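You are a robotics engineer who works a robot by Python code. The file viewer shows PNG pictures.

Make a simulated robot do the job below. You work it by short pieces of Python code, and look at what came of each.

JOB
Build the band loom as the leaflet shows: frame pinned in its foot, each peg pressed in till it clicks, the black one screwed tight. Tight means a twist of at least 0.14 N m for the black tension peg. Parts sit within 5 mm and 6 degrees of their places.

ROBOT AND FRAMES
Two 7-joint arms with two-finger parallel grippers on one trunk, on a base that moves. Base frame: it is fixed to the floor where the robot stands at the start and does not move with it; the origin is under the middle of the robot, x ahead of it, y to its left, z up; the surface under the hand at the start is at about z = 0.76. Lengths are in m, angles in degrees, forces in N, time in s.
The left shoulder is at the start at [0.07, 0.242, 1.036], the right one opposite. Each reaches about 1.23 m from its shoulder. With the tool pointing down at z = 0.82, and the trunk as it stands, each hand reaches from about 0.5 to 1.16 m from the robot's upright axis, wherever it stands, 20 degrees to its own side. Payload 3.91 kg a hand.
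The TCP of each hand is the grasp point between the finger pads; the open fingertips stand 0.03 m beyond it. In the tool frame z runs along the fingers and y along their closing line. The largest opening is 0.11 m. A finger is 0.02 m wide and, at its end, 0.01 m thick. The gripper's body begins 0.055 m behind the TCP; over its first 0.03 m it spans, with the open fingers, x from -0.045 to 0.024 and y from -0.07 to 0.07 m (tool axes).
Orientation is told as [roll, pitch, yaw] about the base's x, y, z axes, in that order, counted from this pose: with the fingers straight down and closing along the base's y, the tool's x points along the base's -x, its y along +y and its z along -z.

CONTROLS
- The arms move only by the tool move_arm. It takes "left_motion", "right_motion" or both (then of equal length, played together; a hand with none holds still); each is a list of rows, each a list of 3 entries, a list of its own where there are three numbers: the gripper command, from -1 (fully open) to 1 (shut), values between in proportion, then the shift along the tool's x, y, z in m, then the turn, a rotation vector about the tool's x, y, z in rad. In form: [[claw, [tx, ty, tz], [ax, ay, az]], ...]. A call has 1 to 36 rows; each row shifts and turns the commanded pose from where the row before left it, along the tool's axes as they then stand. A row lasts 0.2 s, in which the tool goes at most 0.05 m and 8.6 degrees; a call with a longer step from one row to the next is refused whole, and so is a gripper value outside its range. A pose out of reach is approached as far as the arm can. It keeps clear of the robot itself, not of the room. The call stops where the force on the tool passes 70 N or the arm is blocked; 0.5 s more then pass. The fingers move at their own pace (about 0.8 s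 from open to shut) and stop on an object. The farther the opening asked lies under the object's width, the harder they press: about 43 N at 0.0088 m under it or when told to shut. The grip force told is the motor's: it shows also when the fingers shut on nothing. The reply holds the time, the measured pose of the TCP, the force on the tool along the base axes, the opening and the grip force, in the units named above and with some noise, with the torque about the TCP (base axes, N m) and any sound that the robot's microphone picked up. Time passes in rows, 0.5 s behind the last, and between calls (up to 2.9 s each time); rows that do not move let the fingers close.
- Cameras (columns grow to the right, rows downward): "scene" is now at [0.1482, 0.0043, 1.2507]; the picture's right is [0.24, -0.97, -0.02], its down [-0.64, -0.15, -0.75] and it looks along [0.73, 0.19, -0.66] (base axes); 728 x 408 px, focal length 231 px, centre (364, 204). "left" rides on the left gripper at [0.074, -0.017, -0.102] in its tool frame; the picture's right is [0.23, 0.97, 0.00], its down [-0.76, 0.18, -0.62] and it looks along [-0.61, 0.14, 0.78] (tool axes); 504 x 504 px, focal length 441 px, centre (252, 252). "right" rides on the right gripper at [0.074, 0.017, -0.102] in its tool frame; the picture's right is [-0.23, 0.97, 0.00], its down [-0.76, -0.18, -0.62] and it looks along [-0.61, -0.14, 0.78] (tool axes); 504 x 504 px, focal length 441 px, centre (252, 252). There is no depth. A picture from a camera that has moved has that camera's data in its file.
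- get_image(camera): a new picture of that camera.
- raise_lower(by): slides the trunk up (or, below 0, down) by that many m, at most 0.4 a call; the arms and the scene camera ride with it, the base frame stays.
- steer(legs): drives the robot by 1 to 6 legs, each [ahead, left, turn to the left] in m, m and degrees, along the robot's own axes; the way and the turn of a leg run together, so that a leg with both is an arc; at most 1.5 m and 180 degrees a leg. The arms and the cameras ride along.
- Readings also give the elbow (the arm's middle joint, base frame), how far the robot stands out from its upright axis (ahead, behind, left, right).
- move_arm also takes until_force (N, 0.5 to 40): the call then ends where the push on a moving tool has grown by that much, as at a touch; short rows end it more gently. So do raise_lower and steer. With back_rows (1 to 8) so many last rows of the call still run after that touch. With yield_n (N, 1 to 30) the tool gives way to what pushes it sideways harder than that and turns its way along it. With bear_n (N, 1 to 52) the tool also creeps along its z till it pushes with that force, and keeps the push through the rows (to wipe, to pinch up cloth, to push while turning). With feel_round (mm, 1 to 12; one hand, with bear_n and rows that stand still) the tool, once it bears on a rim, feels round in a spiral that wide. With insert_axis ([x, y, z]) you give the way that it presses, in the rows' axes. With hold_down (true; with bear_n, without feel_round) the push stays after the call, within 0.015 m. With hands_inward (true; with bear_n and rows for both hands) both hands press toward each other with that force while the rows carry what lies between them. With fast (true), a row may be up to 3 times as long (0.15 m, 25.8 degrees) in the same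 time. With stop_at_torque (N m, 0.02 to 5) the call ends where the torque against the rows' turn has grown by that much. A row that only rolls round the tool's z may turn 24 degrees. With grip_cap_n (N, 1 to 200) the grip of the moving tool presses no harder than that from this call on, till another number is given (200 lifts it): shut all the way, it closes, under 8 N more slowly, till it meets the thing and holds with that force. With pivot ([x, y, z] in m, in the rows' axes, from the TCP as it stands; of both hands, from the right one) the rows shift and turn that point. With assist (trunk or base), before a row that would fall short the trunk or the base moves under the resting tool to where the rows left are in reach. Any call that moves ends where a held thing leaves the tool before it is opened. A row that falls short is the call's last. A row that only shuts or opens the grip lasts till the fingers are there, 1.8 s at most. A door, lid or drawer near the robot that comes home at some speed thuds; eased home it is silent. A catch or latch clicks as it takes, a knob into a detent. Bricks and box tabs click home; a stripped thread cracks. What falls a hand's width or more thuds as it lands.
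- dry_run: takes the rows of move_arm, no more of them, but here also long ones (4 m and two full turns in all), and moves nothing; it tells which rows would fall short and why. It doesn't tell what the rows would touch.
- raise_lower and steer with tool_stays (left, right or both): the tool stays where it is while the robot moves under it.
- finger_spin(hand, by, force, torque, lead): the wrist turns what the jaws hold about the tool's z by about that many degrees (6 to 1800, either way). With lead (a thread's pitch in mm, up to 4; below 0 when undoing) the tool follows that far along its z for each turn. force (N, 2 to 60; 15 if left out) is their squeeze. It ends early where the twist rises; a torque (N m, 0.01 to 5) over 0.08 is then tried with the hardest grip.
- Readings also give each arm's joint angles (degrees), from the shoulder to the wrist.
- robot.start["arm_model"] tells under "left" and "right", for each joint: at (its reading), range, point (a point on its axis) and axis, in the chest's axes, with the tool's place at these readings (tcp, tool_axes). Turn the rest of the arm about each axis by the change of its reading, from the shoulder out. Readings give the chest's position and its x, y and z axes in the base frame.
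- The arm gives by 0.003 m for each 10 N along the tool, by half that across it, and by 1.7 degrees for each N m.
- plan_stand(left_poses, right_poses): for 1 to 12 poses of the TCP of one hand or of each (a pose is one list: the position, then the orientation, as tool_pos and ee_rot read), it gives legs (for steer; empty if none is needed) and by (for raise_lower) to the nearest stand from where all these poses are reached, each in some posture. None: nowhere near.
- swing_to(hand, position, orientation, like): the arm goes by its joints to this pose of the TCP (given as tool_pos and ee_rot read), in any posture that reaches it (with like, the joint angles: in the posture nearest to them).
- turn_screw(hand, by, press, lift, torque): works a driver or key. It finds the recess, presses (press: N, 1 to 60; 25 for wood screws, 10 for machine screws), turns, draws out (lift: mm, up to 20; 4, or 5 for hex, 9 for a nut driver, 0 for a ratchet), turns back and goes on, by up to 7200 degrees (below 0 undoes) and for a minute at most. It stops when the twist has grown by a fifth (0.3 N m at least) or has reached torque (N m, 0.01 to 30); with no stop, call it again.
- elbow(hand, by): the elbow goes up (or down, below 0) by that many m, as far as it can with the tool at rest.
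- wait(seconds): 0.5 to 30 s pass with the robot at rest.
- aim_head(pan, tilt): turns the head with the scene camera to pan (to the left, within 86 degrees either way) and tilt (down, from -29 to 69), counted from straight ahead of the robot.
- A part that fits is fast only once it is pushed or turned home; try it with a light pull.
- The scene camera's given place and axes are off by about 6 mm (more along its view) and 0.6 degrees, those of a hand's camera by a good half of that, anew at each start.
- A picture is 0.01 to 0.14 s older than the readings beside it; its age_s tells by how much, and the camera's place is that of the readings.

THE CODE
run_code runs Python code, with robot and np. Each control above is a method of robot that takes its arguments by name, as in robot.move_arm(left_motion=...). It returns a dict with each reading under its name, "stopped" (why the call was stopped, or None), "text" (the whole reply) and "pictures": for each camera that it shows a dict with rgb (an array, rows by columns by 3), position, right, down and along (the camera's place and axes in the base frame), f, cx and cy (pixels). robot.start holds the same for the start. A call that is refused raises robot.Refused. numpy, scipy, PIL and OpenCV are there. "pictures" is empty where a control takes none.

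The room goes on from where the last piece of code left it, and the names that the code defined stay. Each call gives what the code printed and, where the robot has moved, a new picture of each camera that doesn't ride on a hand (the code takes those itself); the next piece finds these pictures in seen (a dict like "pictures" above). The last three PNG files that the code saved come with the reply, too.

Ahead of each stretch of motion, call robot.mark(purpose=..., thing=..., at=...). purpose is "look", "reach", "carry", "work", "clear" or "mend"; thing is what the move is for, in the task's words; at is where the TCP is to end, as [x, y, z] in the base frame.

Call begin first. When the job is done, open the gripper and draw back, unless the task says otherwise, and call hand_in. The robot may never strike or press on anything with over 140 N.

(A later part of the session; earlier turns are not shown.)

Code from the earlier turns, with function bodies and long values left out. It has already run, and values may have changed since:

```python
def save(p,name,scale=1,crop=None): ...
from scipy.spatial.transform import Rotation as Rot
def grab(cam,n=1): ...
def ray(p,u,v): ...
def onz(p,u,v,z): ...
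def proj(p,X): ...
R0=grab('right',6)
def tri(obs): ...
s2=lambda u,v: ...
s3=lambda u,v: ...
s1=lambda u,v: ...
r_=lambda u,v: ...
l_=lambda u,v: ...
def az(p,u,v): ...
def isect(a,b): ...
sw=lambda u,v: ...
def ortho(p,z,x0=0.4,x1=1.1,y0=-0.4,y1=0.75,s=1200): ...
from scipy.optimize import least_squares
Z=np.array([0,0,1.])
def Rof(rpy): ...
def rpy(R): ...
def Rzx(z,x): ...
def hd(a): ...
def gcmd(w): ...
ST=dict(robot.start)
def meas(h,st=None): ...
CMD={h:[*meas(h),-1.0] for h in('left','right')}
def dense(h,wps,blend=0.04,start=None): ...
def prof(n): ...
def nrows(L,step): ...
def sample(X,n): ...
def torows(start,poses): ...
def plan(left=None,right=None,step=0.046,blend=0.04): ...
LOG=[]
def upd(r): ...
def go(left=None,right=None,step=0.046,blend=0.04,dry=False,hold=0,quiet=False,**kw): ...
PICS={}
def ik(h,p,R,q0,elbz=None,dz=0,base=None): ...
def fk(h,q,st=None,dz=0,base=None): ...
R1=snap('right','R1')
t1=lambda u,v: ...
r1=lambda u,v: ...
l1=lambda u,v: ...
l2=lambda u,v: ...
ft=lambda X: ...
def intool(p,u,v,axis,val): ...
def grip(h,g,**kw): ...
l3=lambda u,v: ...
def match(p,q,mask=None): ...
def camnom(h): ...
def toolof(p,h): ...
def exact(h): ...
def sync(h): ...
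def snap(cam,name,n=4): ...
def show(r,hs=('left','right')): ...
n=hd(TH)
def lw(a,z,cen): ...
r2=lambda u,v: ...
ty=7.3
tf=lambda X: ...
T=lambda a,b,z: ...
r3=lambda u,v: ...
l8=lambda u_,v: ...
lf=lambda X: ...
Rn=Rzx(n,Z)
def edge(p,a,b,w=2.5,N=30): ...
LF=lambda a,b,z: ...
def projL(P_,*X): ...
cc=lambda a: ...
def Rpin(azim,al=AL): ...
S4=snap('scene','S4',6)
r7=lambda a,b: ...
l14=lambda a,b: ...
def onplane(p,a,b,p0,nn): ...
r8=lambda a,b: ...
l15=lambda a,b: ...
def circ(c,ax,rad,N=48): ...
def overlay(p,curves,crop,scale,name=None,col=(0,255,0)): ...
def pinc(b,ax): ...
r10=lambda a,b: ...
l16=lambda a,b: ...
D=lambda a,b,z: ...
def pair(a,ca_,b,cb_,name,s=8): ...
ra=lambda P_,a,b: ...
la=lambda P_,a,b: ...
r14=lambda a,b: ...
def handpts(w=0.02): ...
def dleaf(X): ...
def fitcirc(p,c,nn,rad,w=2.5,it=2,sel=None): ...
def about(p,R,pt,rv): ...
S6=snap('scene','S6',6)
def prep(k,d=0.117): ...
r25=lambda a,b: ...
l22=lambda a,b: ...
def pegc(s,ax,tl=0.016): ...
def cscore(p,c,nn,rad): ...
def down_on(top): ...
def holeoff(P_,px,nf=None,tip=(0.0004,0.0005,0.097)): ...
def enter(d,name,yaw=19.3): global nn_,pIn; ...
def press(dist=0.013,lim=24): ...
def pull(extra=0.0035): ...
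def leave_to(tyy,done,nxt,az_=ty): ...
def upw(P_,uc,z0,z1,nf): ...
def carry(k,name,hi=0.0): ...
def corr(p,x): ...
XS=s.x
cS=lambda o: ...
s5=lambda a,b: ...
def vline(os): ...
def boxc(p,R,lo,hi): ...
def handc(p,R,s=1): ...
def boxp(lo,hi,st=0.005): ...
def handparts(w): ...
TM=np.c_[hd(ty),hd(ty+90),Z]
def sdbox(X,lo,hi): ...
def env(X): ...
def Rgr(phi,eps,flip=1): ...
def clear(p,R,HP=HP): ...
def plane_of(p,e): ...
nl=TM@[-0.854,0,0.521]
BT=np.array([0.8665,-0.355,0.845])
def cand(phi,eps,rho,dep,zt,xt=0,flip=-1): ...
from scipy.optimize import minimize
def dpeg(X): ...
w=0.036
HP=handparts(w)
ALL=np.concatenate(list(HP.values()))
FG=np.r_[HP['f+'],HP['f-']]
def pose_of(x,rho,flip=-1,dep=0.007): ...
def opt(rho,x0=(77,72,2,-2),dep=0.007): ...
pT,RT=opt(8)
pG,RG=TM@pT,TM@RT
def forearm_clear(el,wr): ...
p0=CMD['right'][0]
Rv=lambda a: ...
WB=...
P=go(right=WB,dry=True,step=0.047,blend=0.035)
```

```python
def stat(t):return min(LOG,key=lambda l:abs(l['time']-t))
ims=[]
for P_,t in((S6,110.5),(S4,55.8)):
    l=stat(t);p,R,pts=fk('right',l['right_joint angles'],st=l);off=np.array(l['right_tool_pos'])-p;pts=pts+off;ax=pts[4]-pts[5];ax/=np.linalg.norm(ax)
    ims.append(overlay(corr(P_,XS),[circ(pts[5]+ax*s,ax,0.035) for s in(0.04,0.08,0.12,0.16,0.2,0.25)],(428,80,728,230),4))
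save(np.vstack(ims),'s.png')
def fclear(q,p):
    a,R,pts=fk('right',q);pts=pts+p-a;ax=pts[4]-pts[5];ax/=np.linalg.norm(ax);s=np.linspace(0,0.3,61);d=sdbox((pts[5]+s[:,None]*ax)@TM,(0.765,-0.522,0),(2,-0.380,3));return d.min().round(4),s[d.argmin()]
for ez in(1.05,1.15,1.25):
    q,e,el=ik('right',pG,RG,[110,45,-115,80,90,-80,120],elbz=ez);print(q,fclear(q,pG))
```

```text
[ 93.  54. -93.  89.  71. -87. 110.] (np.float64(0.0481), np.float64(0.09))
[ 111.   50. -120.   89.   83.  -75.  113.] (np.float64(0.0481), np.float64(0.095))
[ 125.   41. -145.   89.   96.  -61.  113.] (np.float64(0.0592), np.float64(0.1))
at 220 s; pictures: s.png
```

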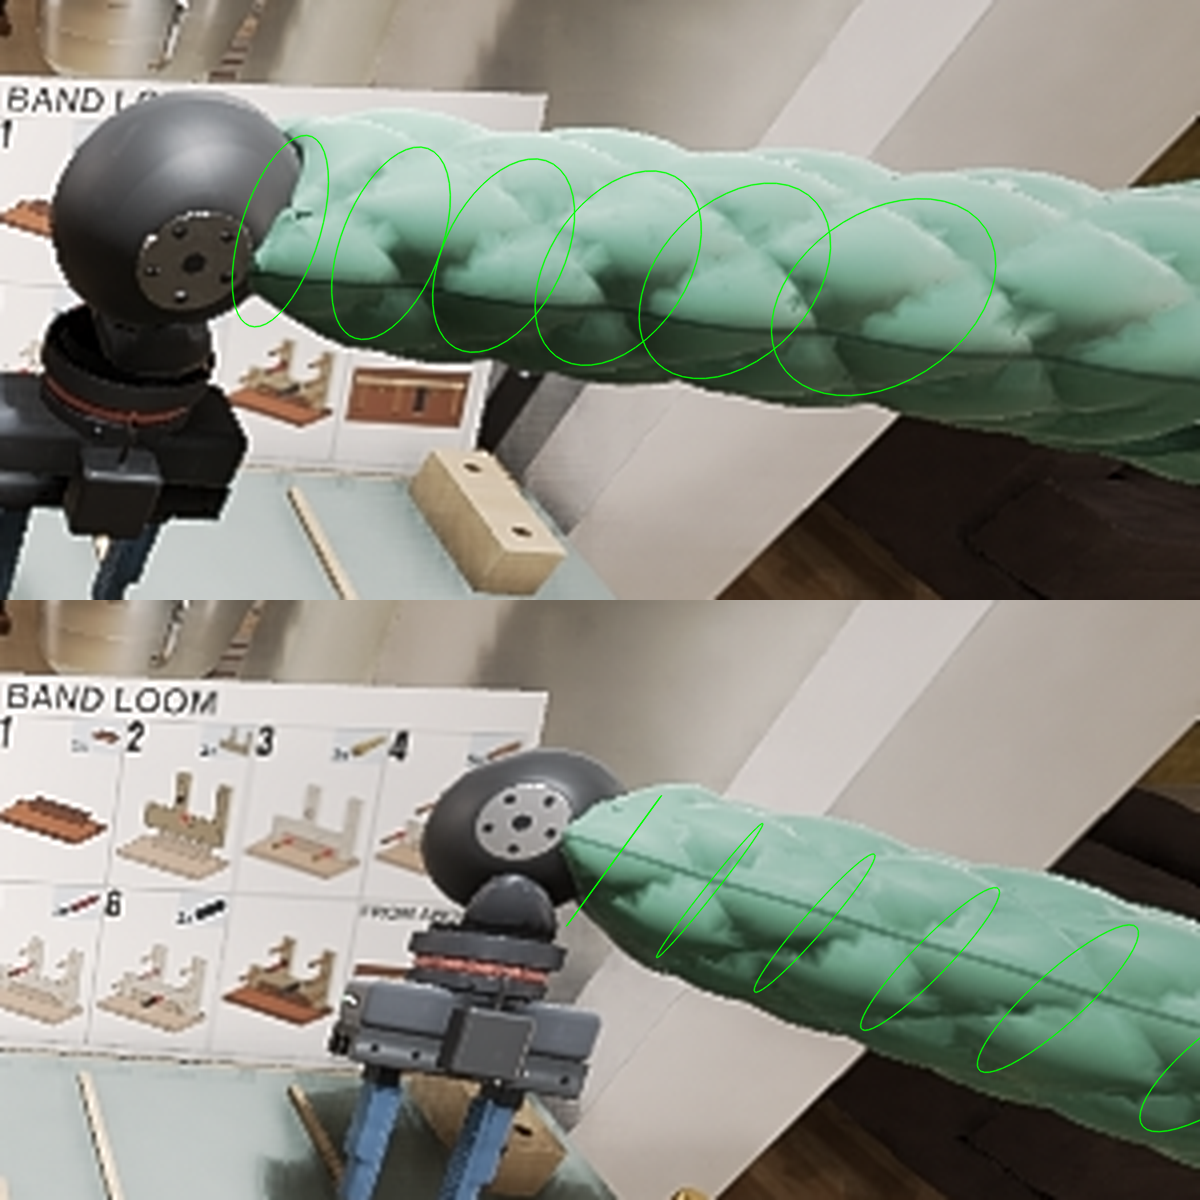

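```python
robot.mark(purpose='clear',thing='red peg',at=(CMD['right'][0]-0.06*n).tolist())
r=grip('right',gcmd(0.036));snap('right','done_red')
robot.mark(purpose='reach',thing='black peg',at=pG.tolist())
P=plan(right=WB,step=0.0585,blend=0.035);print(len(P['right']))
r=go(right=WB,step=0.047,blend=0.035)
R30=snap('right','R30');save(R30,'r.png',2)
S7=snap('scene','S7',6);save(S7,'s.png',6,(270,80,450,220))
```

```text
t 220.5 stopped: None
  right [0.7694 0.4732 0.9046] [130.   89.8 -30.4] F [-0.4, 0.4, -0.2] T [-0.02, 0.03, 0.03] w 0.0357 gf 0.0 q [ 104    3 -118  105    1  -79  -60] elb [ 0.6  -0.03  1.15]
   left_mean force : [1.76, 0.4, 25.78]
   left_still pressing with : 25
   right_mean force : [1.07, 0.84, -0.27]
35
t 230.7 stopped: None
  right [ 0.7875 -0.0907  0.9711] [  8.3 -18.8 -74.4] F [0.1, -0.2, 0.1] T [0.01, 0.0, 0.03] w 0.0357 gf 0.1 q [107  50 -99 107  81 -96 128] elb [ 0.43 -0.44  1.14]
   left_still pressing with : 25
at 231 s; pictures: scene, r.png, s.png
```

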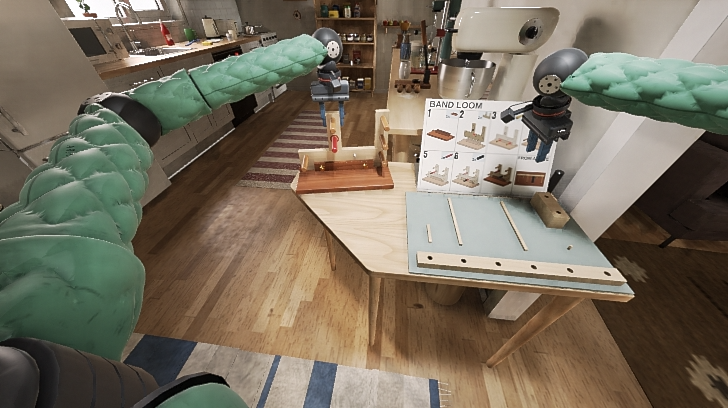

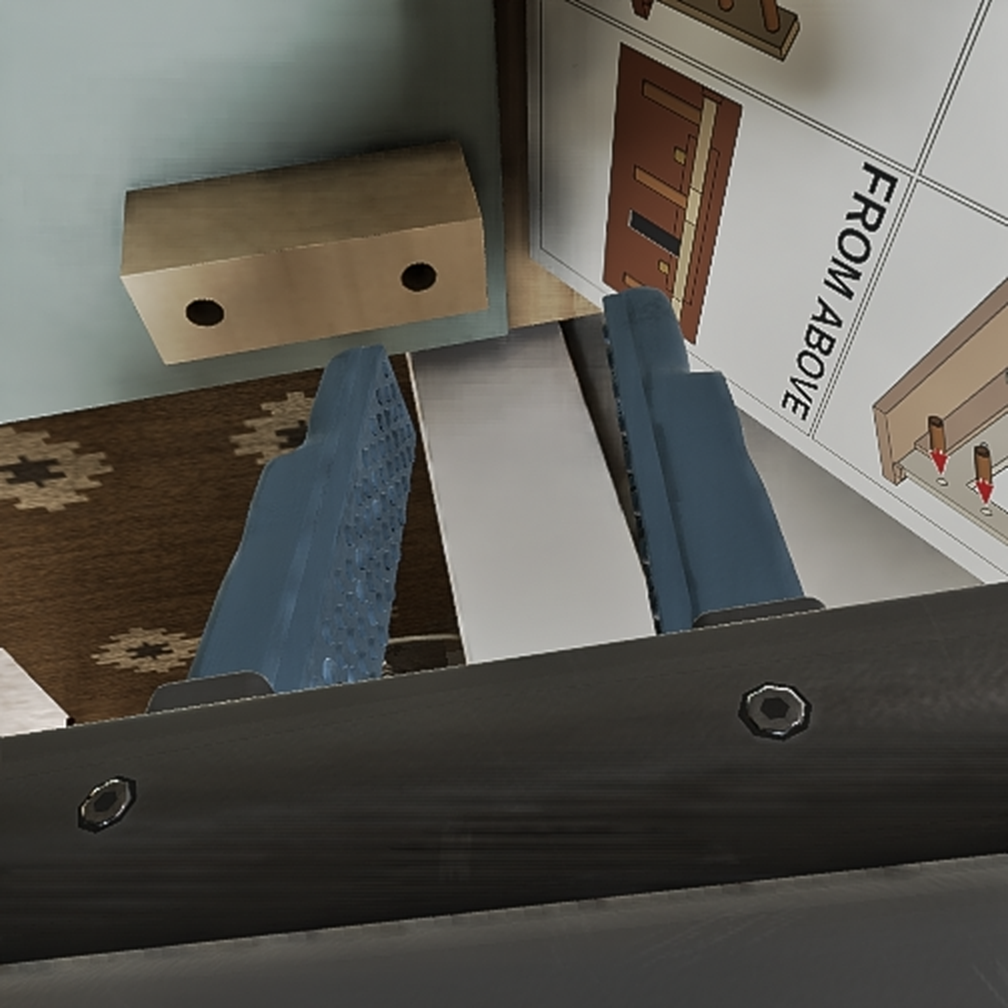

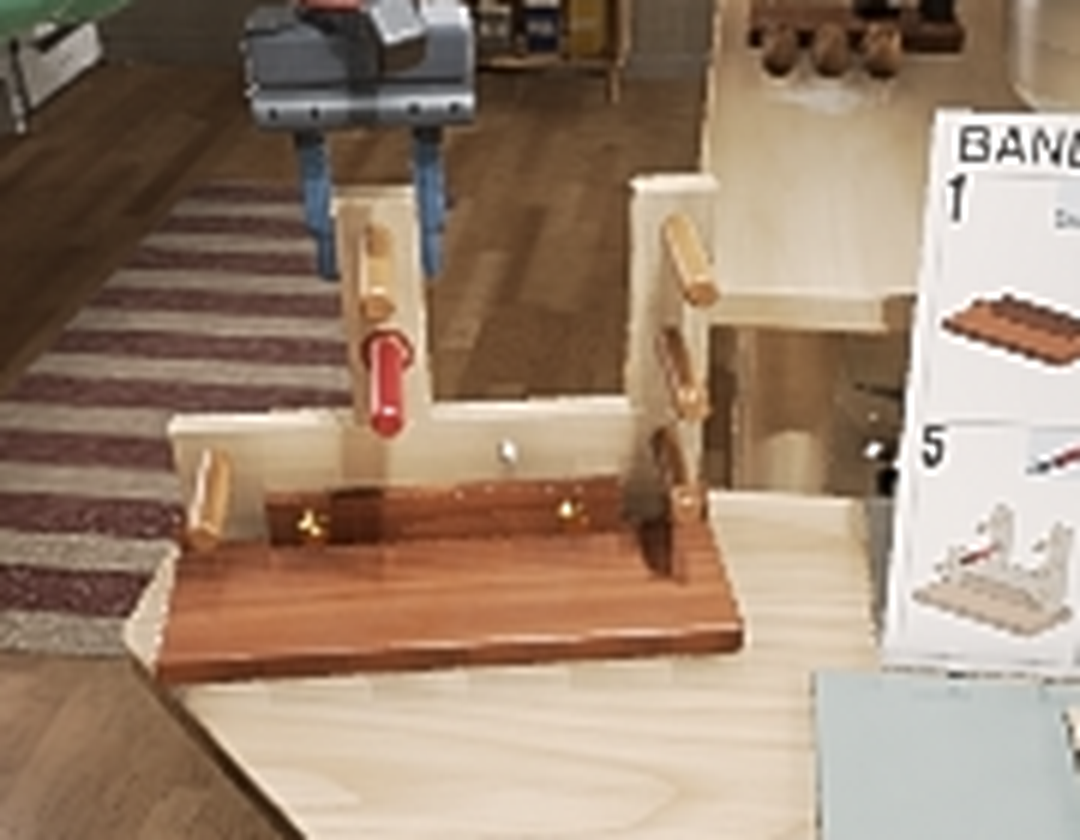

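```python
r30=lambda a,b:(R30,a/2,b/2)
print('corner',vline([r_(362,550),r_(400,340),r30(440,510),r30(415,370)]))
print('casing far',vline([r_(465,550),r_(472,400),r30(560,322),r30(628,520)]))
for nm,o in dict(BR=[r1(216,361),r_(556,289),r30(529,256)],Mid=[r1(244,580),r_(626,511),r30(813,436)],X=[r1(416,528),r_(833,455),r30(916,175)],mat=[r1(149,372),r_(479,297),r30(508,337)],h1=[r1(119,170),r_(555,59),r30(205,312)],h2=[r1(205,306),r_(605,215),r30(419,277)]).items():
    X,e=tri(o);print(nm,tf(X),e)
print([tf(onplane(R30,*x,TM@[0.817,0,0.763],nl)) for x in edge(R30,(375,206),(485,287))])
print('block',[tf(onz(*r30(*p),0.812)) for p in((121,275),(166,365),(486,305),(482,215))])
print('stub',tf(tri([r14(671,280),cS(s5(347,729))])[0]))
def fclear(q,p,base=None):
    a,R,pts=fk('right',q,base=base);pts=pts+p-a;ax=pts[4]-pts[5];ax/=np.linalg.norm(ax);s=np.linspace(0,0.3,61);d=sdbox((pts[5]+s[:,None]*ax)@TM,(0.765,-0.522,0),(2,-0.380,3));return (d.min()-0.044).round(4)
for base in((0,0.12,0),(0,0.2,0),(-0.06,0.15,0)):
    q,e,el=ik('right',pG,RG,[110,55,-115,80,90,-80,110],elbz=1.08,base=base);print(base,q,e,fclear(q,pG,base),ik('right',prep('S',0.085),Rn,[95,20,-115,110,-10,-70,-60],elbz=1.05,base=base)[0],ik('left',*exact('left'),ST['left_joint angles'],elbz=1.08,base=base)[0])
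```

```text
corner (array([ 0.7654, -0.3814,  0.    ]), [-0.0004, 0.0004, 0.0008, -0.0008])
casing far (array([ 0.8361, -0.3782,  0.    ]), [-0.0002, 0.0002, -0.0003, 0.0003])
BR [ 0.817  -0.3226  0.7689] [array([-0.8,  1.6]), array([0.3, 0.2]), array([-2.1, -2. ])]
Mid [ 0.8857 -0.3145  0.8864] [array([-1.5,  1.1]), array([1.1, 0.7]), array([-1.8, -2.3])]
X [ 0.8844 -0.2163  0.8874] [array([-1.2,  1.6]), array([ 0.7, -0.6]), array([-0.8, -2.7])]
mat [ 0.8074 -0.3631  0.7704] [array([-2.3,  0.6]), array([1.1, 1.2]), array([-1.5, -2.5])]
h1 [ 0.6988 -0.2863  0.8131] [array([-0.7,  1.1]), array([0., 1.]), array([-2.5, -1.8])]
h2 [ 0.7695 -0.2853  0.8145] [array([-0.4,  1. ]), array([0.1, 0.8]), array([-2.3, -1.6])]
[array([ 0.8775, -0.3316,  0.8622]), array([ 0.9235, -0.3346,  0.9376])]
block [array([ 0.6799, -0.2694,  0.812 ]), array([ 0.68  , -0.3094,  0.812 ]), array([ 0.7933, -0.3066,  0.812 ]), array([ 0.7937, -0.2683,  0.812 ])]
stub [ 0.6037 -0.287   0.7805]
(0, 0.12, 0) [ 100.   58. -104.   84.   76.  -80.  100.] 0.0 0.0174 [  94.   24. -117.  115.  -16.  -73.  -64.] [ 96.  38. -84.  90.  94. -99.  72.]
(0, 0.2, 0) [ 101.   61. -106.   78.   77.  -77.   93.] 0.0 0.032 [  94.   33. -118.  119.  -20.  -69.  -64.] [ 95.  31. -83.  88.  93. -99.  77.]
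(-0.06, 0.15, 0) [  99.   53. -105.   71.   78.  -77.   93.] 0.0 0.0308 [  94.   27. -116.  109.  -17.  -65.  -63.] [  95.   31.  -83.   79.   92. -100.   68.]
at 231 s; pictures: none, as the robot has not moved
```

```python
lp0=exact('left')
r=robot.steer(legs=[[0,0.2,0]],tool_stays='both');upd(r);show(r);print(r['robot x, y, heading'],lf(exact('left')[0])-lf(lp0[0]))
sync('right')
L30=snap('left','L30');save(L30,'l.png',1.5)
```

```text
t 235.5 stopped: None
  left [0.8526 0.5015 0.9772] [-0.  -0.6 19.6] F [0.5, 8.2, 25.0] T [0.25, -0.17, -0.31] w 0.0447 gf 42.1 q [  95   32  -83   88   93 -100   77] elb [0.55 0.9  1.08]
  right [ 0.7903 -0.0909  0.9699] [  8.3 -18.6 -74.2] F [-0.1, 0.9, 0.2] T [0.01, 0.0, 0.01] w 0.0357 gf 0.0 q [ 108   65 -100  103   78  -93  110] elb [ 0.32 -0.31  1.11]
   left_still pressing with : 25
[0.001, 0.4047, 0.0] [ 0.001  -0.0014  0.0016]
at 236 s; pictures: scene, l.png
```

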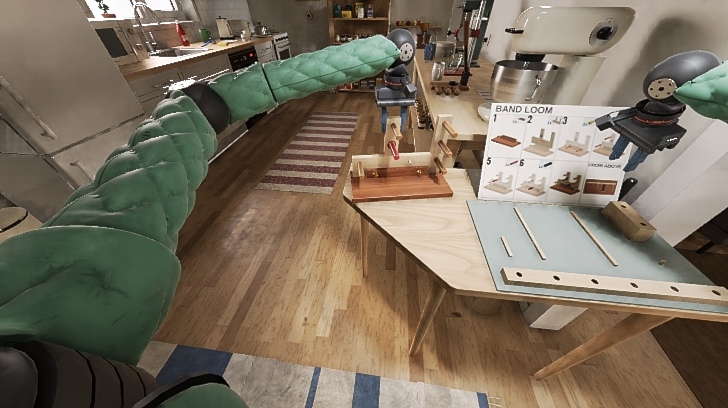

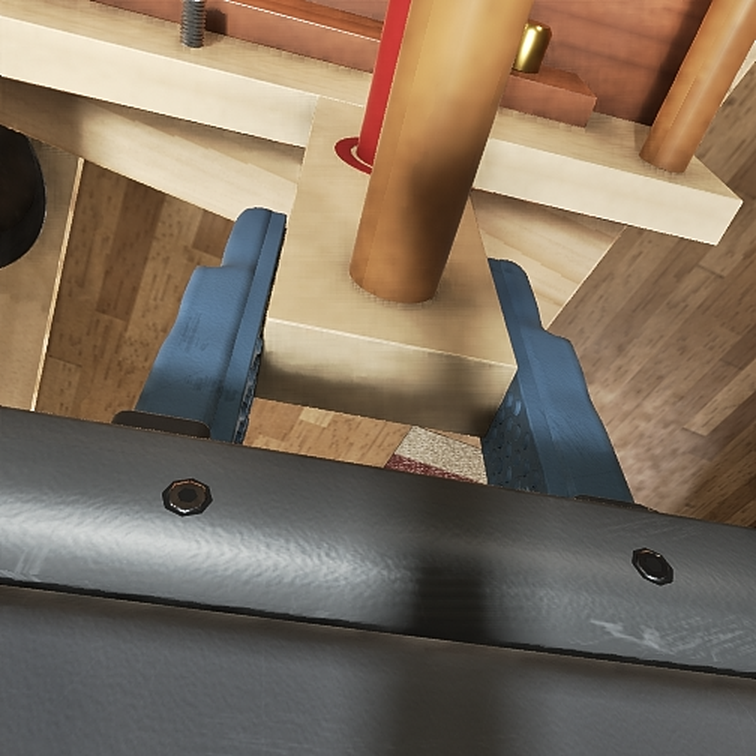

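```python
W=[(pG-0.12*RG[:,2],RG),(pG-0.075*RG[:,2],RG)]
P=go(right=W,dry=True,step=0.03,blend=0.03)
cl_=[round(min(env((p+ALL@R.T)@TM).values())*1000) for p,R,g in P['right']];print(cl_)
assert min(cl_)>15
r=go(right=W,step=0.03,blend=0.03)
R31=snap('right','R31',6);save(R31,'r.png',2)
S8=snap('scene','S8',8);save(S8,'s.png',7,(570,60,728,240))
```

```text
9 rows; every row is in reach
[100, 92, 81, 71, 61, 42, 29, 24, 19]
t 238.5 stopped: None
  right [ 0.8804 -0.217   0.9318] [  8.3 -18.6 -74.2] F [-0.2, -0.5, -0.4] T [0.03, 0.0, 0.02] w 0.0357 gf 0.0 q [ 104   62 -101   83   77  -85   94] elb [ 0.35 -0.3   1.1 ]
   left_still pressing with : 25
at 238 s; pictures: scene, r.png, s.png
```

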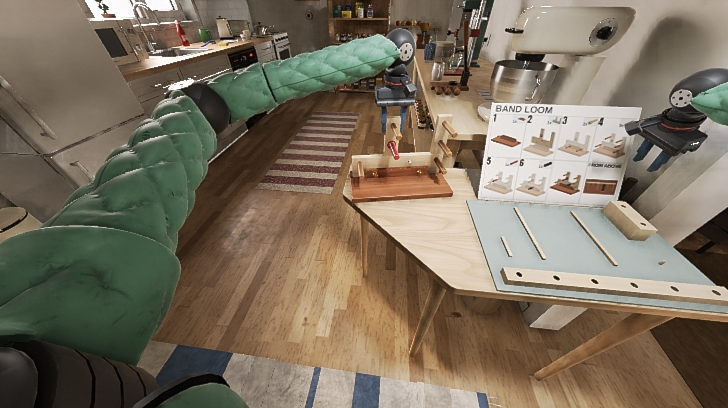

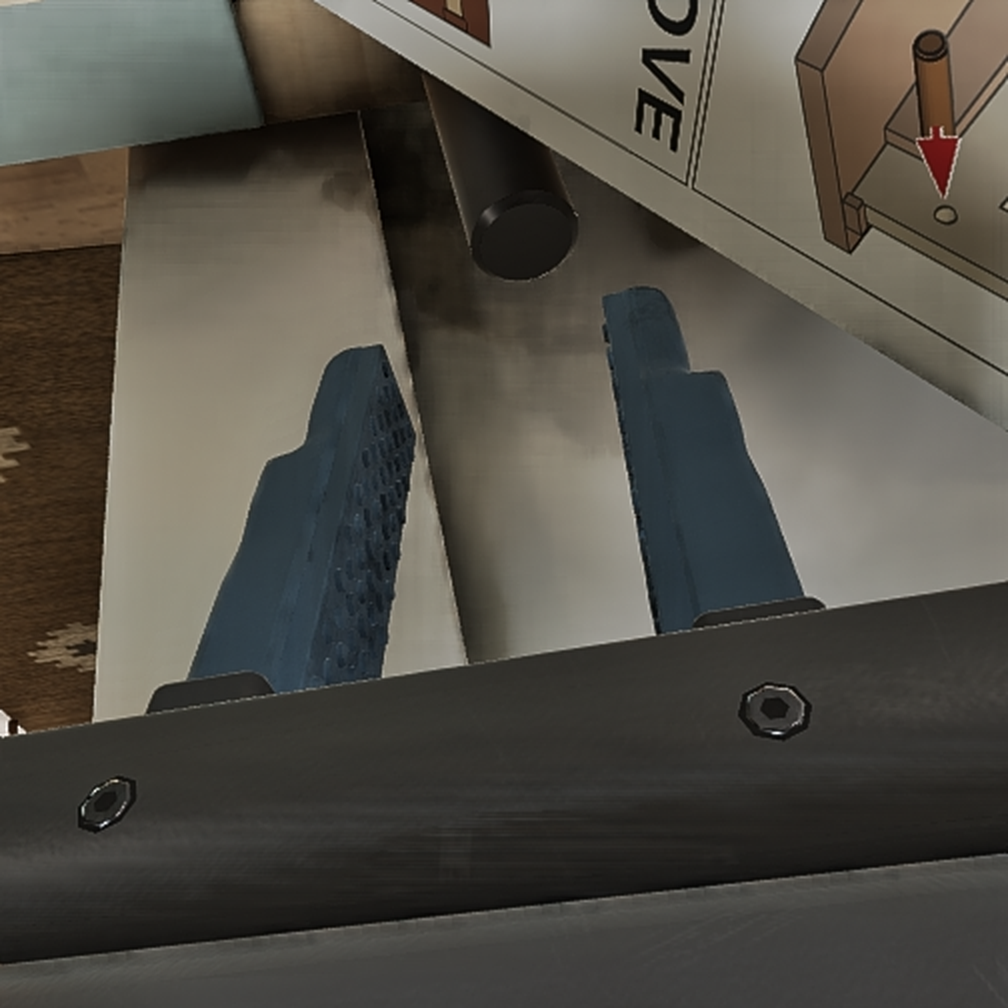

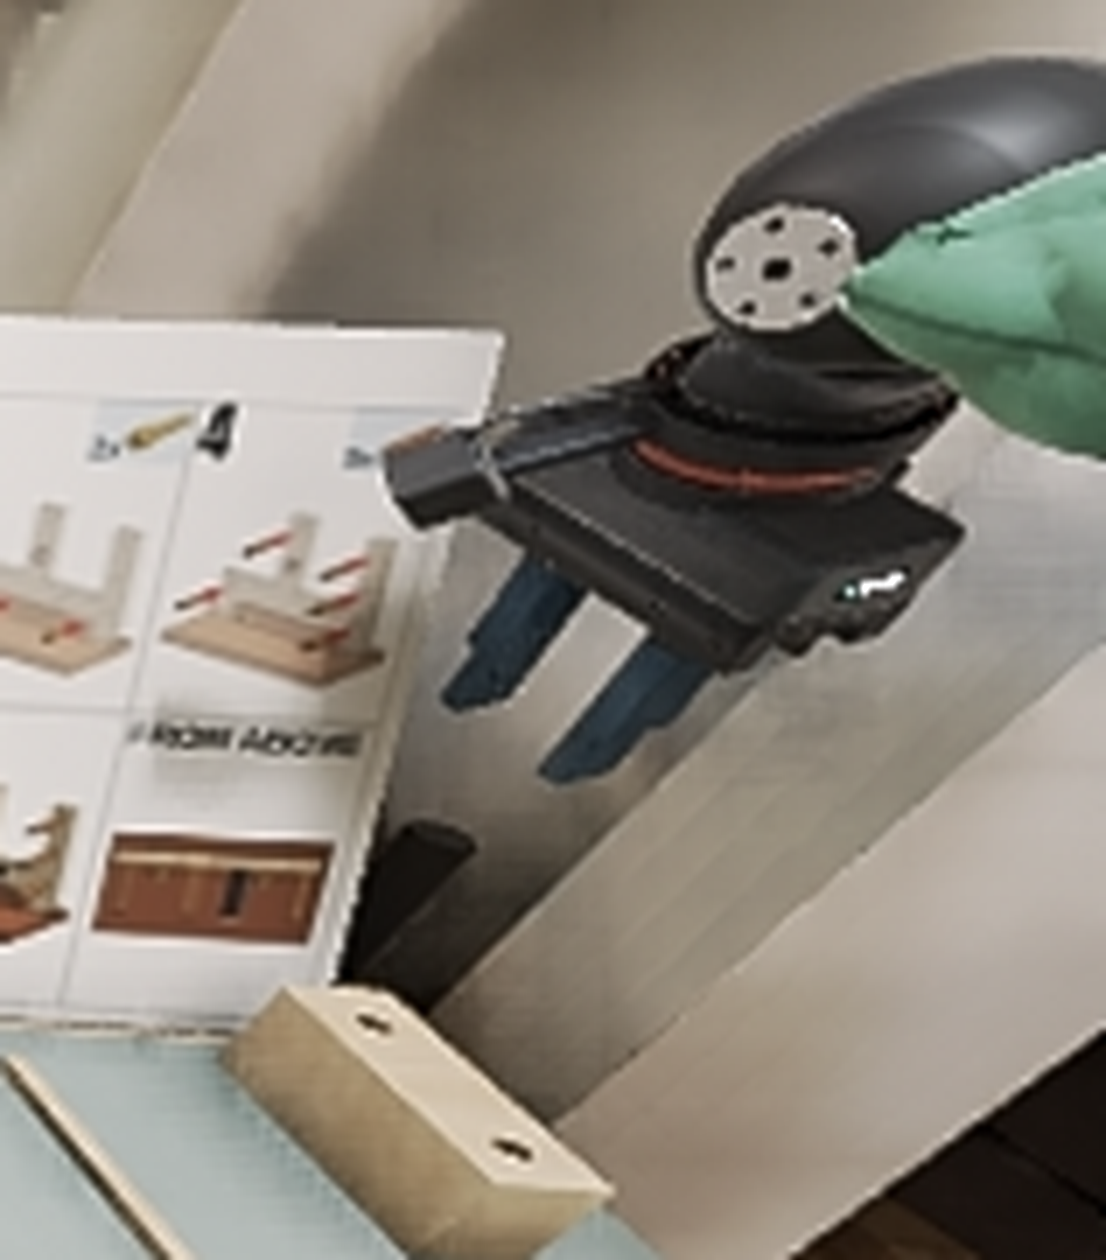

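```python
OB=dict(BR=dict(R1=(216,361),R0=(556,289),R30=(529,256)),Mid=dict(R1=(244,580),R0=(626,511),R30=(813,436),R31=(691,187)),X=dict(R1=(416,528),R0=(833,455),R30=(916,175)),
 mat=dict(R1=(149,372),R0=(479,297),R30=(508,337),R31=(262,126)),h1=dict(R1=(119,170),R0=(555,59),R30=(205,312)),h2=dict(R1=(205,306),R0=(605,215),R30=(419,277),R14=(159,512)),
 top=dict(R0=(534,454),R31=(526,241)),bc1=dict(R0=(495,28),R1=(56,146),R30=(166,365)),bc2=dict(R0=(579,271),R1=(197,356),R30=(486,305),R14=(52,510)),bc3=dict(R1=(130,111),R30=(121,275),R14=(454,467)),
 C=dict(R0=(814,114),R1=(390,213)),R=dict(R2=(491,73),R3=(464,214)),A=dict(R2=(218,370),R3=(77,603)),lc=dict(R30=(941,483),R31=(945,214)),ld=dict(R30=(894,483),R31=(850,252)))
names=sorted({k for o in OB.values() for k in o});pn=list(OB)
X0=np.array([tri([(PICS[k],a/2,b/2) for k,(a,b) in OB[j].items()])[0] for j in pn])
FT=[((180,389),(0.0092,-0.055,0.0295)),((225,471),(-0.0092,-0.055,0.0295)),((839,246),(0.0092,0.055,0.0295)),((840,350),(-0.0092,0.055,0.0295))]
def res(x):
    ex=x[:6];dp=x[6:6+3*len(names)].reshape(-1,3);X=x[6+3*len(names):].reshape(-1,3);cams={}
    for k,d in zip(names,dp):q=corr(PICS[k],ex);q['position']=q['position']+d;cams[k]=q
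    e=[(proj(cams[k],X[i])-np.array(v)/2)/0.6 for i,j in enumerate(pn) for k,v in OB[j].items()]
    q=corr(R1,ex);e+=[(proj(q,R1['tp']+R1['tR']@t)-np.array(v)/2)/2 for v,t in FT]
    return np.r_[np.concatenate(e),ex[:3]/0.004,ex[3:]/0.007,dp.ravel()/0.001]
s=least_squares(res,np.r_[np.zeros(6+3*len(names)),X0.ravel()],loss='soft_l1');XR=s.x[:6];print(XR,np.sqrt(np.mean(s.fun**2)))
dp=dict(zip(names,s.x[6:6+3*len(names)].reshape(-1,3)));print(dp['R31'],dp['R30'],dp['R0'])
for j,X in zip(pn,s.x[6+3*len(names):].reshape(-1,3)):print(j,tf(X))
def cR(k):q=corr(PICS[k],XR);q['position']=q['position']+dp.get(k,0);return q
c0,c30,c31=cR('R0'),cR('R30'),cR('R31')
print('corner',vline([(c0,181,275),(c0,200,170),(c30,220,255),(c31,55,215)]),'far',vline([(c0,232.5,275),(c30,280,161),(c30,314,260),(c31,179.5,56),(c31,215,225)]))
e0=edge(R0,(279,150),(316.5,315),w=2);e1=edge(R31,(215,36),(420,163),w=2.5);o,m=plane_of(c0,e0);print([tf(onplane(c31,*x,o,m)) for x in e1])
```

```text
[ 0.0011 -0.0006  0.0003 -0.0055 -0.0084 -0.0012] 0.6028479536511582
[-0.0009  0.0001 -0.0004] [ 0.0007  0.0006 -0.0003] [-0.0003 -0.0002 -0.    ]
BR [ 0.8175 -0.3267  0.7678]
Mid [ 0.8867 -0.3185  0.8858]
X [ 0.8863 -0.2196  0.8856]
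mat [ 0.8075 -0.367   0.7696]
h1 [ 0.6988 -0.2891  0.8125]
h2 [ 0.7701 -0.2891  0.8124]
top [ 0.8667 -0.3585  0.8446]
bc1 [ 0.6793 -0.3084  0.8136]
bc2 [ 0.7925 -0.3081  0.8125]
bc3 [ 0.679  -0.2696  0.8119]
C [ 0.7653 -0.187   0.7951]
R [ 0.6996 -0.0203  0.7903]
A [0.6341 0.087  0.7913]
lc [ 0.9052 -0.2993  0.9235]
ld [ 0.9021 -0.3143  0.9118]
corner (array([ 0.7637, -0.3823,  0.    ]), [-0.0008, 0.0007, 0.0004, -0.0003]) far (array([ 0.8353, -0.3801,  0.    ]), [-0.0002, 0.0005, 0.0003, 0.0003, -0.001])
[array([ 0.8507, -0.3283,  0.8227]), array([ 0.9035, -0.3279,  0.914 ])]
at 238 s; pictures: none, as the robot has not moved
```

```python
print([intool(c31,a/2,b/2,2,-0.055) for a,b in((0,736),(1007,582))],[intool(c31,a/2,b/2,0,0.0235) for a,b in((0,962),(1007,853))])
print([intool(c31,a/2,b/2,1,0.0179) for a,b in((603,296),(662,632),(694,620))],[intool(c31,a/2,b/2,0,0.0092) for a,b in((640,287),(668,296),(681,335),(689,371),(724,373),(752,462),(803,597))])
print('dia',np.linalg.norm(onz(c31,235.5,124,0.843)-onz(c31,289,112,0.843)))
def handparts(w):
    P={}
    for s,nm in((1,'f+'),(-1,'f-')):
        X=np.r_[boxp((-.0095,w/2,.004),(.0095,w/2+.0105,.0305),.003),boxp((-.0095,w/2,-.04),(.0095,w/2+.0148,.004),.003),boxp((-.011,w/2,-.055),(.011,w/2+.018,-.04))];P[nm]=X*[1,s,1]
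    P['body']=np.r_[boxp((-.022,-.056,-.072),(.022,.056,-.055),.004),boxp((-.024,-.056,-.103),(.024,.056,-.07))]
    P['bump']=boxp((-.045,-.0165,-.09),(-.024,.0165,-.055),.004)
    P['cam']=boxp((.04,0.0,-.135),(.10,.034,-.092),.01)
    P['wrist']=np.concatenate([circ(np.array([0,0,z]),Z,r_,16) for z,r_ in((-.11,.038),(-.135,.038),(-.17,.045),(-.19,.048),(-.21,.045),(-.235,.025))])
    return P
def env(X):
    e=np.array([0.5,0,0.866]);nn=np.array([-0.866,0,0.5]);Y=X-[0.816,0,0.763]
    return dict(casing=sdbox(X,(0.764,-0.522,0),(0.8355,-0.381,3)).min(),wall=sdbox(X,(0.8,-0.51,0),(2,-0.393,3)).min(),leaf=sdbox(np.c_[Y@e,Y[:,1],Y@nn],(0,-0.328,-0.02),(0.305,0.095,0)).min(),block=sdbox(X,(0.679,-0.309,0.7),(0.793,-0.268,0.813)).min(),table=(X[:,2]-0.761).min())
BT=np.array([0.8667,-0.3585,0.8446])
w=0.0357;HP=handparts(w);ALL=np.concatenate(list(HP.values()));FG=np.r_[HP['f+'],HP['f-']]
print('old',[(k,float(v)) for k,v in clear(pT+[0,-0.003,0],RT,HP)])
for dep in(0.007,0.004):
  for rho in(8,12,16):
    opt(rho,(80,71,2,-2),dep)
```

```text
[array([ 0.0232, -0.0392, -0.055 ]), array([ 0.0231,  0.042 , -0.055 ])] [array([ 0.0235, -0.0289, -0.0748]), array([ 0.0235,  0.0338, -0.0749])]
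[array([-0.737 ,  0.0179,  1.5491]), array([ 0.3   ,  0.0179, -0.3055]), array([ 0.0652,  0.0179, -0.0927])] [array([0.0092, 0.0236, 0.0316]), array([0.0092, 0.0274, 0.0265]), array([0.0092, 0.0275, 0.0138]), array([0.0092, 0.0271, 0.0037]), array([0.0092, 0.0314, 0.0015]), array([ 0.0092,  0.0309, -0.0184]), array([ 0.0092,  0.0311, -0.0404])]
dia 0.02536373287903612
old [(('body', 'leaf'), -0.2), (('f+', 'leaf'), 2.6), (('bump', 'casing'), 3.8)]
8 [72.8 72.4  2.  -0.9] 0.0125 0.0035 [(('bump', 'casing'), 2.9), (('f+', 'leaf'), 2.9), (('body', 'leaf'), 3.1)]
12 [81.  68.1  1.9 -0.9] 0.013000000000000001 0.003 [(('bump', 'casing'), 2.7), (('f+', 'leaf'), 2.7), (('body', 'leaf'), 2.7)]
16 [85.5 68.   1.9 -0.9] 0.013000000000000001 0.0029 [(('bump', 'casing'), 5.1), (('f+', 'leaf'), 5.1), (('body', 'leaf'), 5.1)]
8 [74.9 72.3  2.  -0.4] 0.0095 0.0042 [(('bump', 'casing'), 3.4), (('f+', 'leaf'), 3.4), (('body', 'leaf'), 3.4)]
12 [82.2 67.8  1.9 -1.5] 0.01 0.003 [(('bump', 'casing'), 3.7), (('f+', 'leaf'), 3.7), (('body', 'leaf'), 3.7)]
16 [86.7 67.8  2.  -1.4] 0.01 0.0032 [(('body', 'leaf'), 6.0), (('f+', 'leaf'), 6.0), (('bump', 'casing'), 6.0)]
at 238 s; pictures: none, as the robot has not moved
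```

```python
pT,RT,cl=pose_of([73.5,72.4,2,-0.5],8,-1,0.0065);pG,RG=TM@pT,TM@RT
for s_ in(0,0.012,0.025,0.05):print(s_,[(k,float(v)) for k,v in clear(pT-s_*RT[:,2],RT,HP)],round(dpeg(pT-s_*RT[:,2]+FG@RT.T),4))
print('peg top in tool at grip',RT.T@(BT-pT))
sync('right')
r=go(right=[(pG-0.026*RG[:,2]-0.001*hd(ty),RG)],step=0.005,until_force=2.5)
R32=snap('right','R32',6);c32=cR('R32');print(tf(R32['tp']),tf(pG-0.026*RG[:,2]))
R32b=dict(c32);R32b['rgb']=np.clip(255*(R32['rgb']/255)**0.6,0,255)
overlay(R32b,[circ(TM@BT,Z,0.0105),circ(TM@BT-0.002*Z,Z,0.0127),np.array([T(0.8507,-0.328,0.8227),T(0.9035,-0.328,0.914)]),np.array([T(0.8355,-0.381,0.76),T(0.8355,-0.381,0.9)])],(100,60,420,340),4,'r.png');
```

```text
0 [(('f+', 'leaf'), 2.8), (('body', 'leaf'), 2.8), (('bump', 'casing'), 3.2)] 0.0038
0.012 [(('f+', 'leaf'), 2.8), (('bump', 'casing'), 3.1), (('body', 'casing'), 7.1)] 0.0038
0.025 [(('f+', 'leaf'), 2.7), (('bump', 'casing'), 3.1), (('f-', 'casing'), 8.6)] 0.0112
0.05 [(('f+', 'leaf'), 5.1), (('bump', 'casing'), 6.5), (('f-', 'casing'), 14.5)] 0.0339
peg top in tool at grip [0.0001 0.0014 0.0169]
t 241.6 stopped: None
  right [ 0.8925 -0.2353  0.8854] [  8.4 -17.5 -69.1] F [0.7, 0.6, -0.3] T [0.0, 0.01, 0.02] w 0.0357 gf 0.1 q [ 100   62 -100   80   78  -79   87] elb [ 0.35 -0.3   1.07]
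   left_still pressing with : 25
[ 0.8554 -0.3468  0.8854] [ 0.8562 -0.3481  0.8849]
at 242 s; pictures: scene, r.png
```

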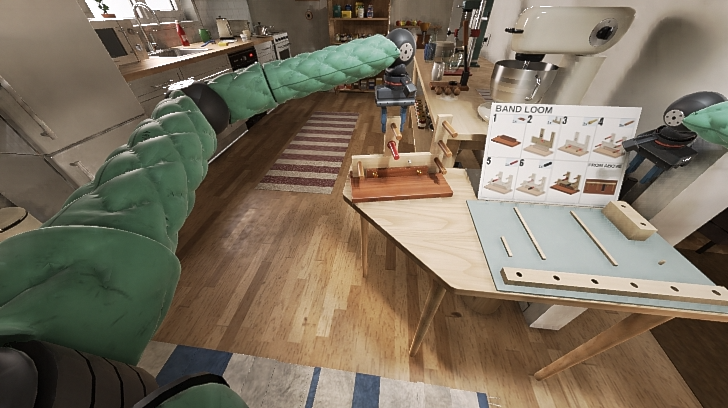

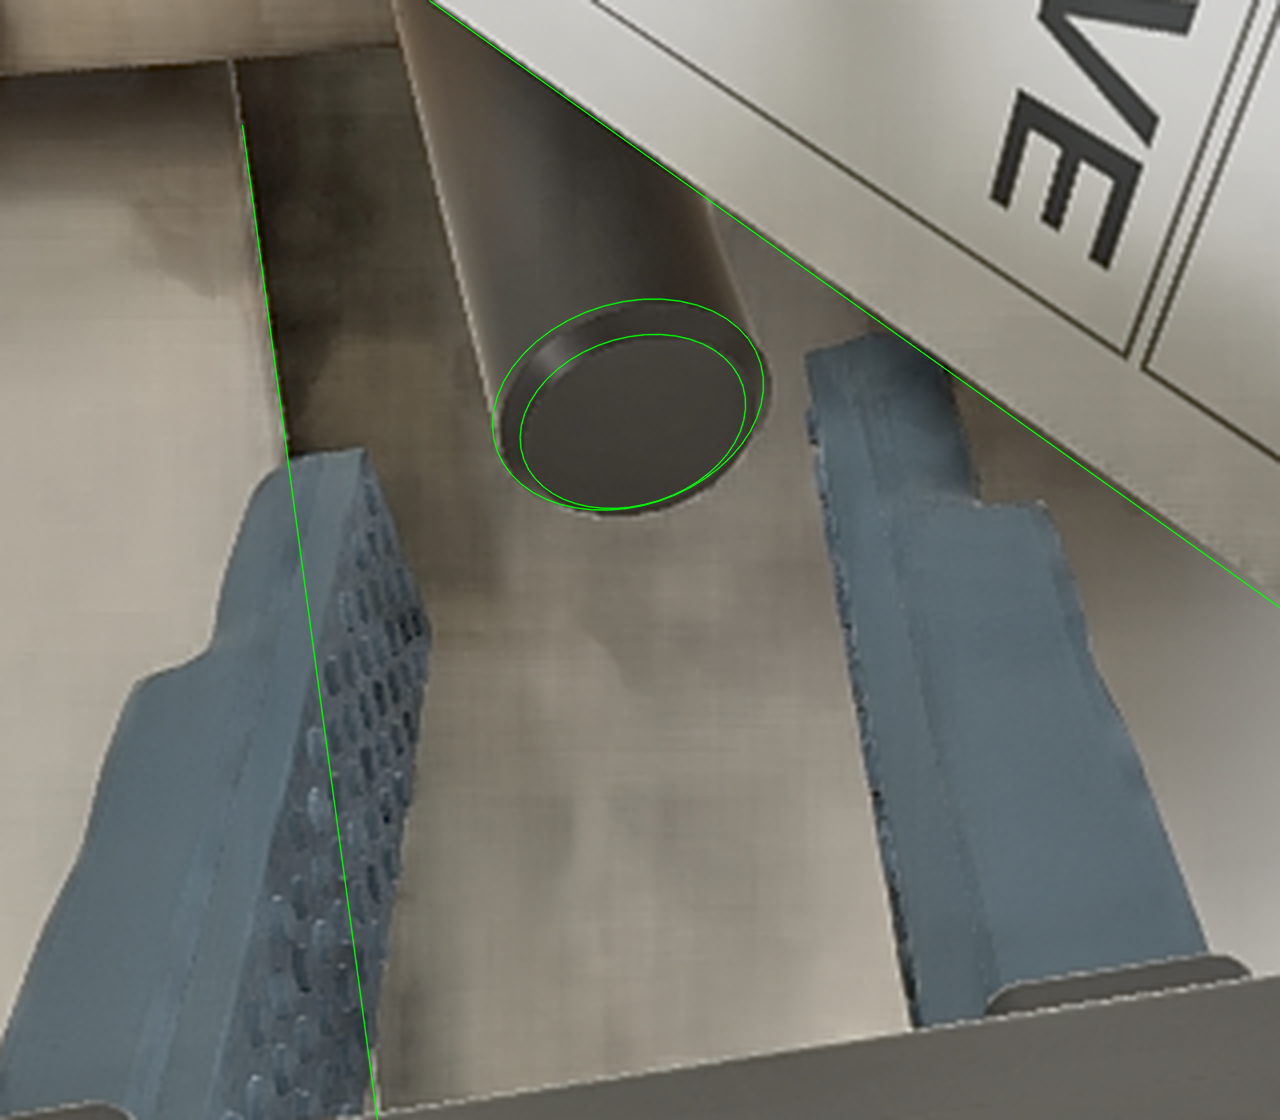

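```python
t_=R32['tR'].T@(onz(c32,100+636/4,60+424/4,0.8446)-R32['tp']);print(t_)
p=CMD['right'][0]+RG@[np.clip(t_[0]-0.0001,-.001,.001),np.clip(t_[1]-0.0017,-.0012,.0012),0]
r=go(right=[(p+0.006*RG[:,2],RG),(p+(t_[2]-0.0169)*RG[:,2],RG)],step=0.004,blend=0.003,until_force=2.5)
R33=snap('right','R33',4);R33b=dict(R33);R33b['rgb']=np.clip(255*(R33['rgb']/255)**0.6,0,255);overlay(R33b,[],(100,60,420,340),4,'r.png');print(tf(R33['tp']),pT)
```

```text
[-0.0011  0.0021  0.0439]
t 243.7 stopped: None
  right [ 0.9014 -0.2434  0.8596] [  8.5 -17.5 -69.2] F [0.1, 0.2, -0.7] T [0.04, 0.01, 0.05] w 0.0357 gf 0.1 q [  99   62 -102   78   78  -76   86] elb [ 0.36 -0.3   1.07]
   left_still pressing with : 25
[ 0.8631 -0.3559  0.8596] [ 0.8618 -0.3547  0.8603]
at 244 s; pictures: scene, r.png
```

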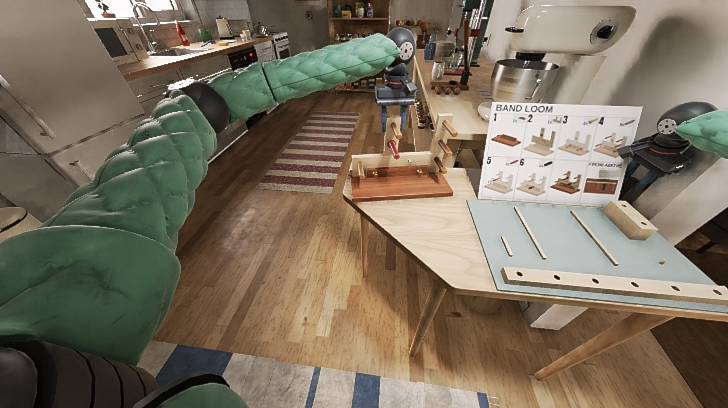

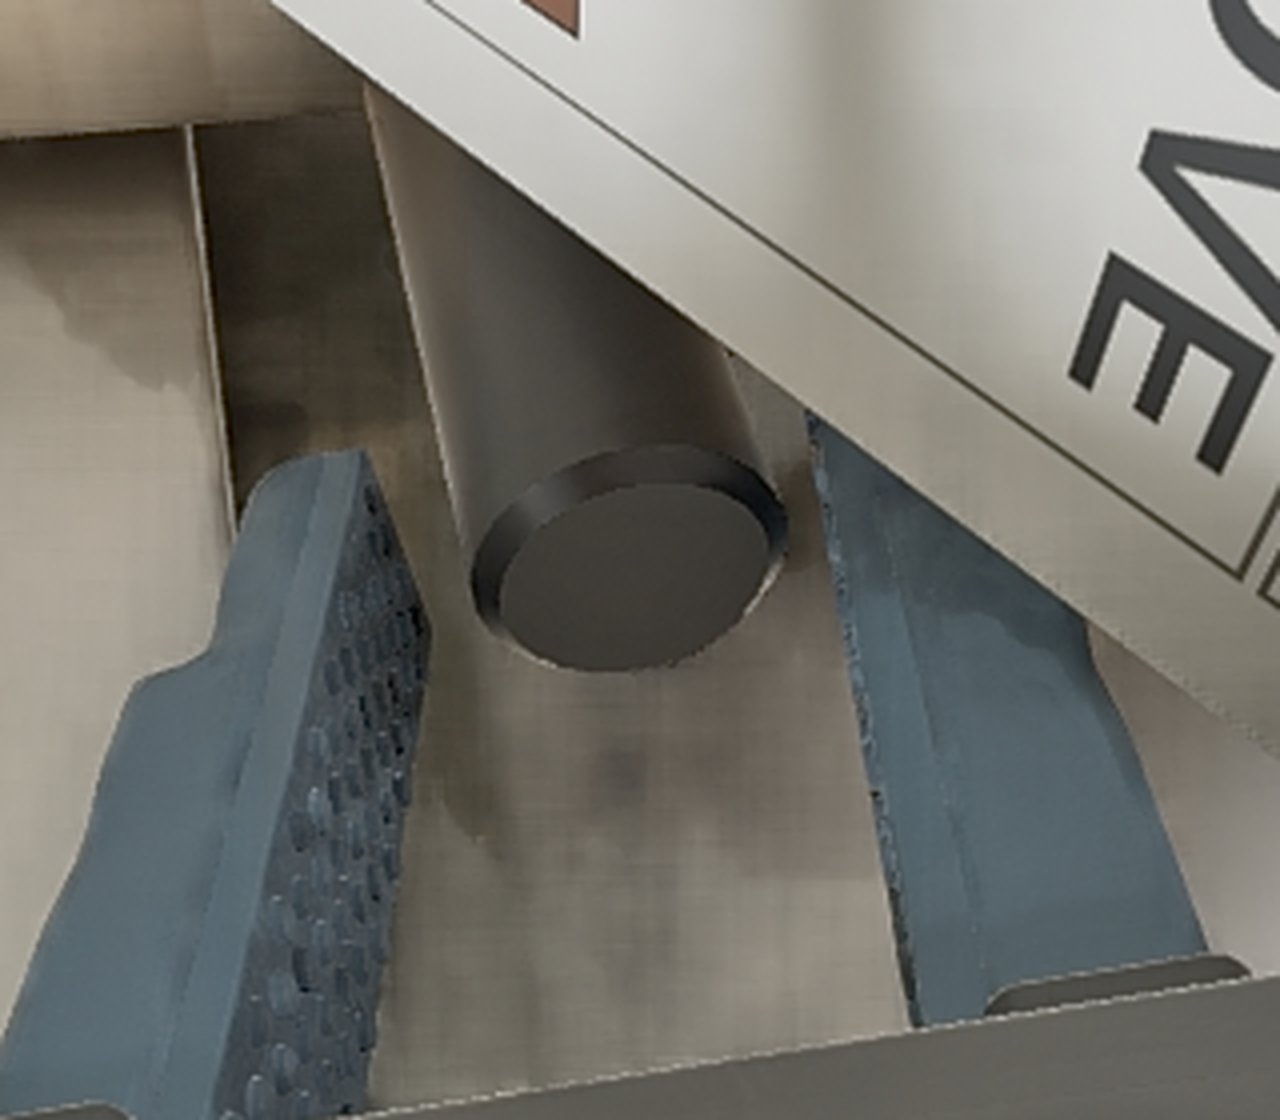

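```python
r=grip('right',1.0,grip_cap_n=7.5)
R34=snap('right','R34',4)
def bright(P_):q=dict(P_);q['rgb']=np.clip(255*(P_['rgb']/255)**0.6,0,255);return q
overlay(bright(R34),[],(100,60,420,340),3,'r.png');
```

```text
t 244.9 stopped: None
  right [ 0.8996 -0.2434  0.8601] [  8.4 -17.4 -69. ] F [0.3, -0.5, 0.7] T [-0.02, 0.06, 0.0] w 0.0256 gf 9.3 q [  99   62 -102   78   78  -77   86] elb [ 0.36 -0.3   1.07]
   left_mean force : [-0.48, 8.9, 24.86]
   left_still pressing with : 25
   right_mean force : [-0.23, 0.13, 0.13]
at 245 s; pictures: scene, r.png
```

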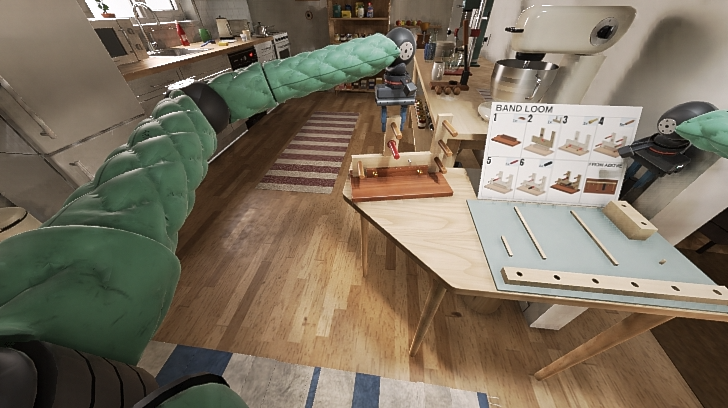

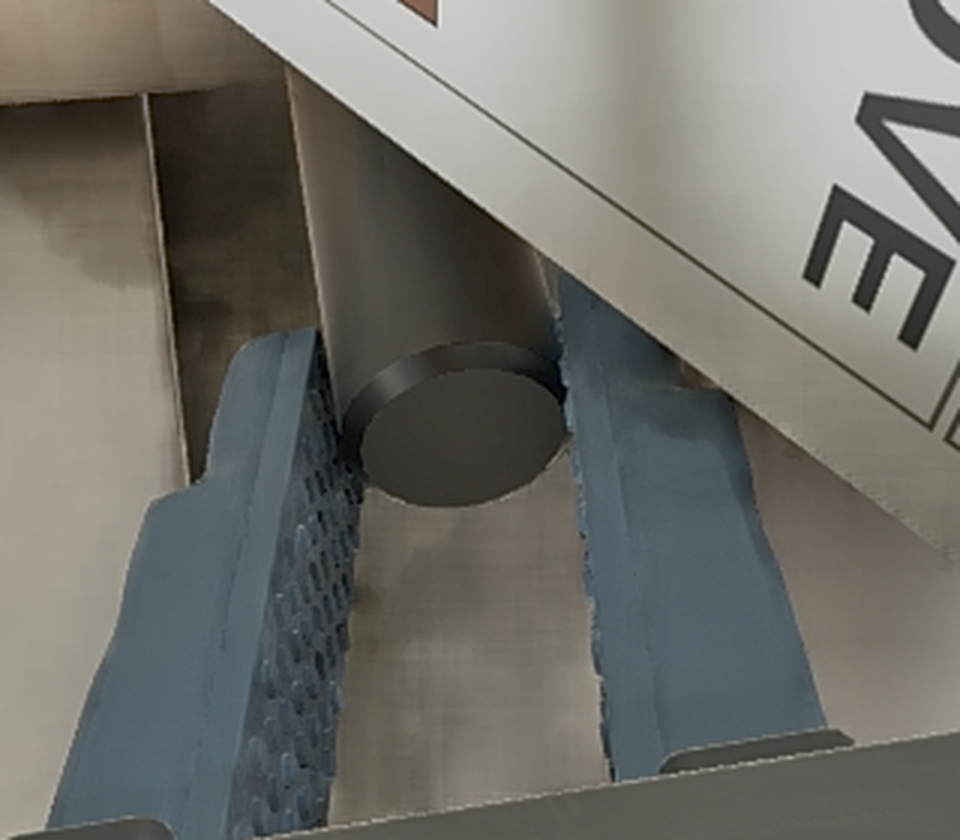

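```python
axb=RG.T@-Z;print(axb);axb[1]=0;axb/=np.linalg.norm(axb);topb=np.array([0,0,0.017])
HP2=handparts(0.0256);HP2['peg']=np.concatenate([circ(topb+axb*s_,axb,0.013,20) for s_ in np.linspace(0,0.083,15)])
def cl2(p,R):
    out={(k,j):v for k,X in HP2.items() for j,v in env((p+X@R.T)@TM).items() if j!='table'};ks=sorted(out,key=out.get)[:2];return [(k,round(float(out[k])*1000,1)) for k in ks]
p0=CMD['right'][0]
WU=[(p0+TM@[-0.003,0.0075,0.028],RG),(p0+TM@[-0.003,0.009,0.14],RG)]
P=go(right=WU,dry=True,step=0.014,blend=0.01)
for p,R,g in P['right']:print(tf(p),cl2(p,R))
```

```text
[ 0.2994 -0.1392  0.9439]
12 rows; every row is in reach
[ 0.8611 -0.3543  0.865 ] [(('bump', 'casing'), 2.8), (('body', 'casing'), 4.4)]
[ 0.8599 -0.3515  0.8757] [(('bump', 'casing'), 3.8), (('f+', 'leaf'), 5.8)]
[ 0.8587 -0.3485  0.8891] [(('bump', 'casing'), 4.8), (('f+', 'leaf'), 5.8)]
[ 0.8586 -0.3481  0.9029] [(('bump', 'casing'), 5.0), (('peg', 'leaf'), 8.8)]
[ 0.8586 -0.3479  0.9167] [(('bump', 'casing'), 5.1), (('peg', 'leaf'), 8.2)]
[ 0.8586 -0.3477  0.9305] [(('bump', 'casing'), 5.3), (('peg', 'leaf'), 7.8)]
[ 0.8586 -0.3475  0.9444] [(('bump', 'casing'), 5.4), (('peg', 'leaf'), 7.6)]
[ 0.8586 -0.3473  0.9582] [(('bump', 'casing'), 5.5), (('peg', 'leaf'), 7.4)]
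[ 0.8586 -0.3471  0.9721] [(('bump', 'casing'), 5.6), (('peg', 'leaf'), 8.6)]
[ 0.8586 -0.3469  0.9859] [(('bump', 'casing'), 5.7), (('body', 'casing'), 11.8)]
[ 0.8586 -0.3468  0.9951] [(('bump', 'casing'), 5.8), (('body', 'casing'), 11.9)]
[ 0.8586 -0.3468  0.9997] [(('bump', 'casing'), 5.8), (('body', 'casing'), 12.0)]
at 245 s; pictures: scene
```

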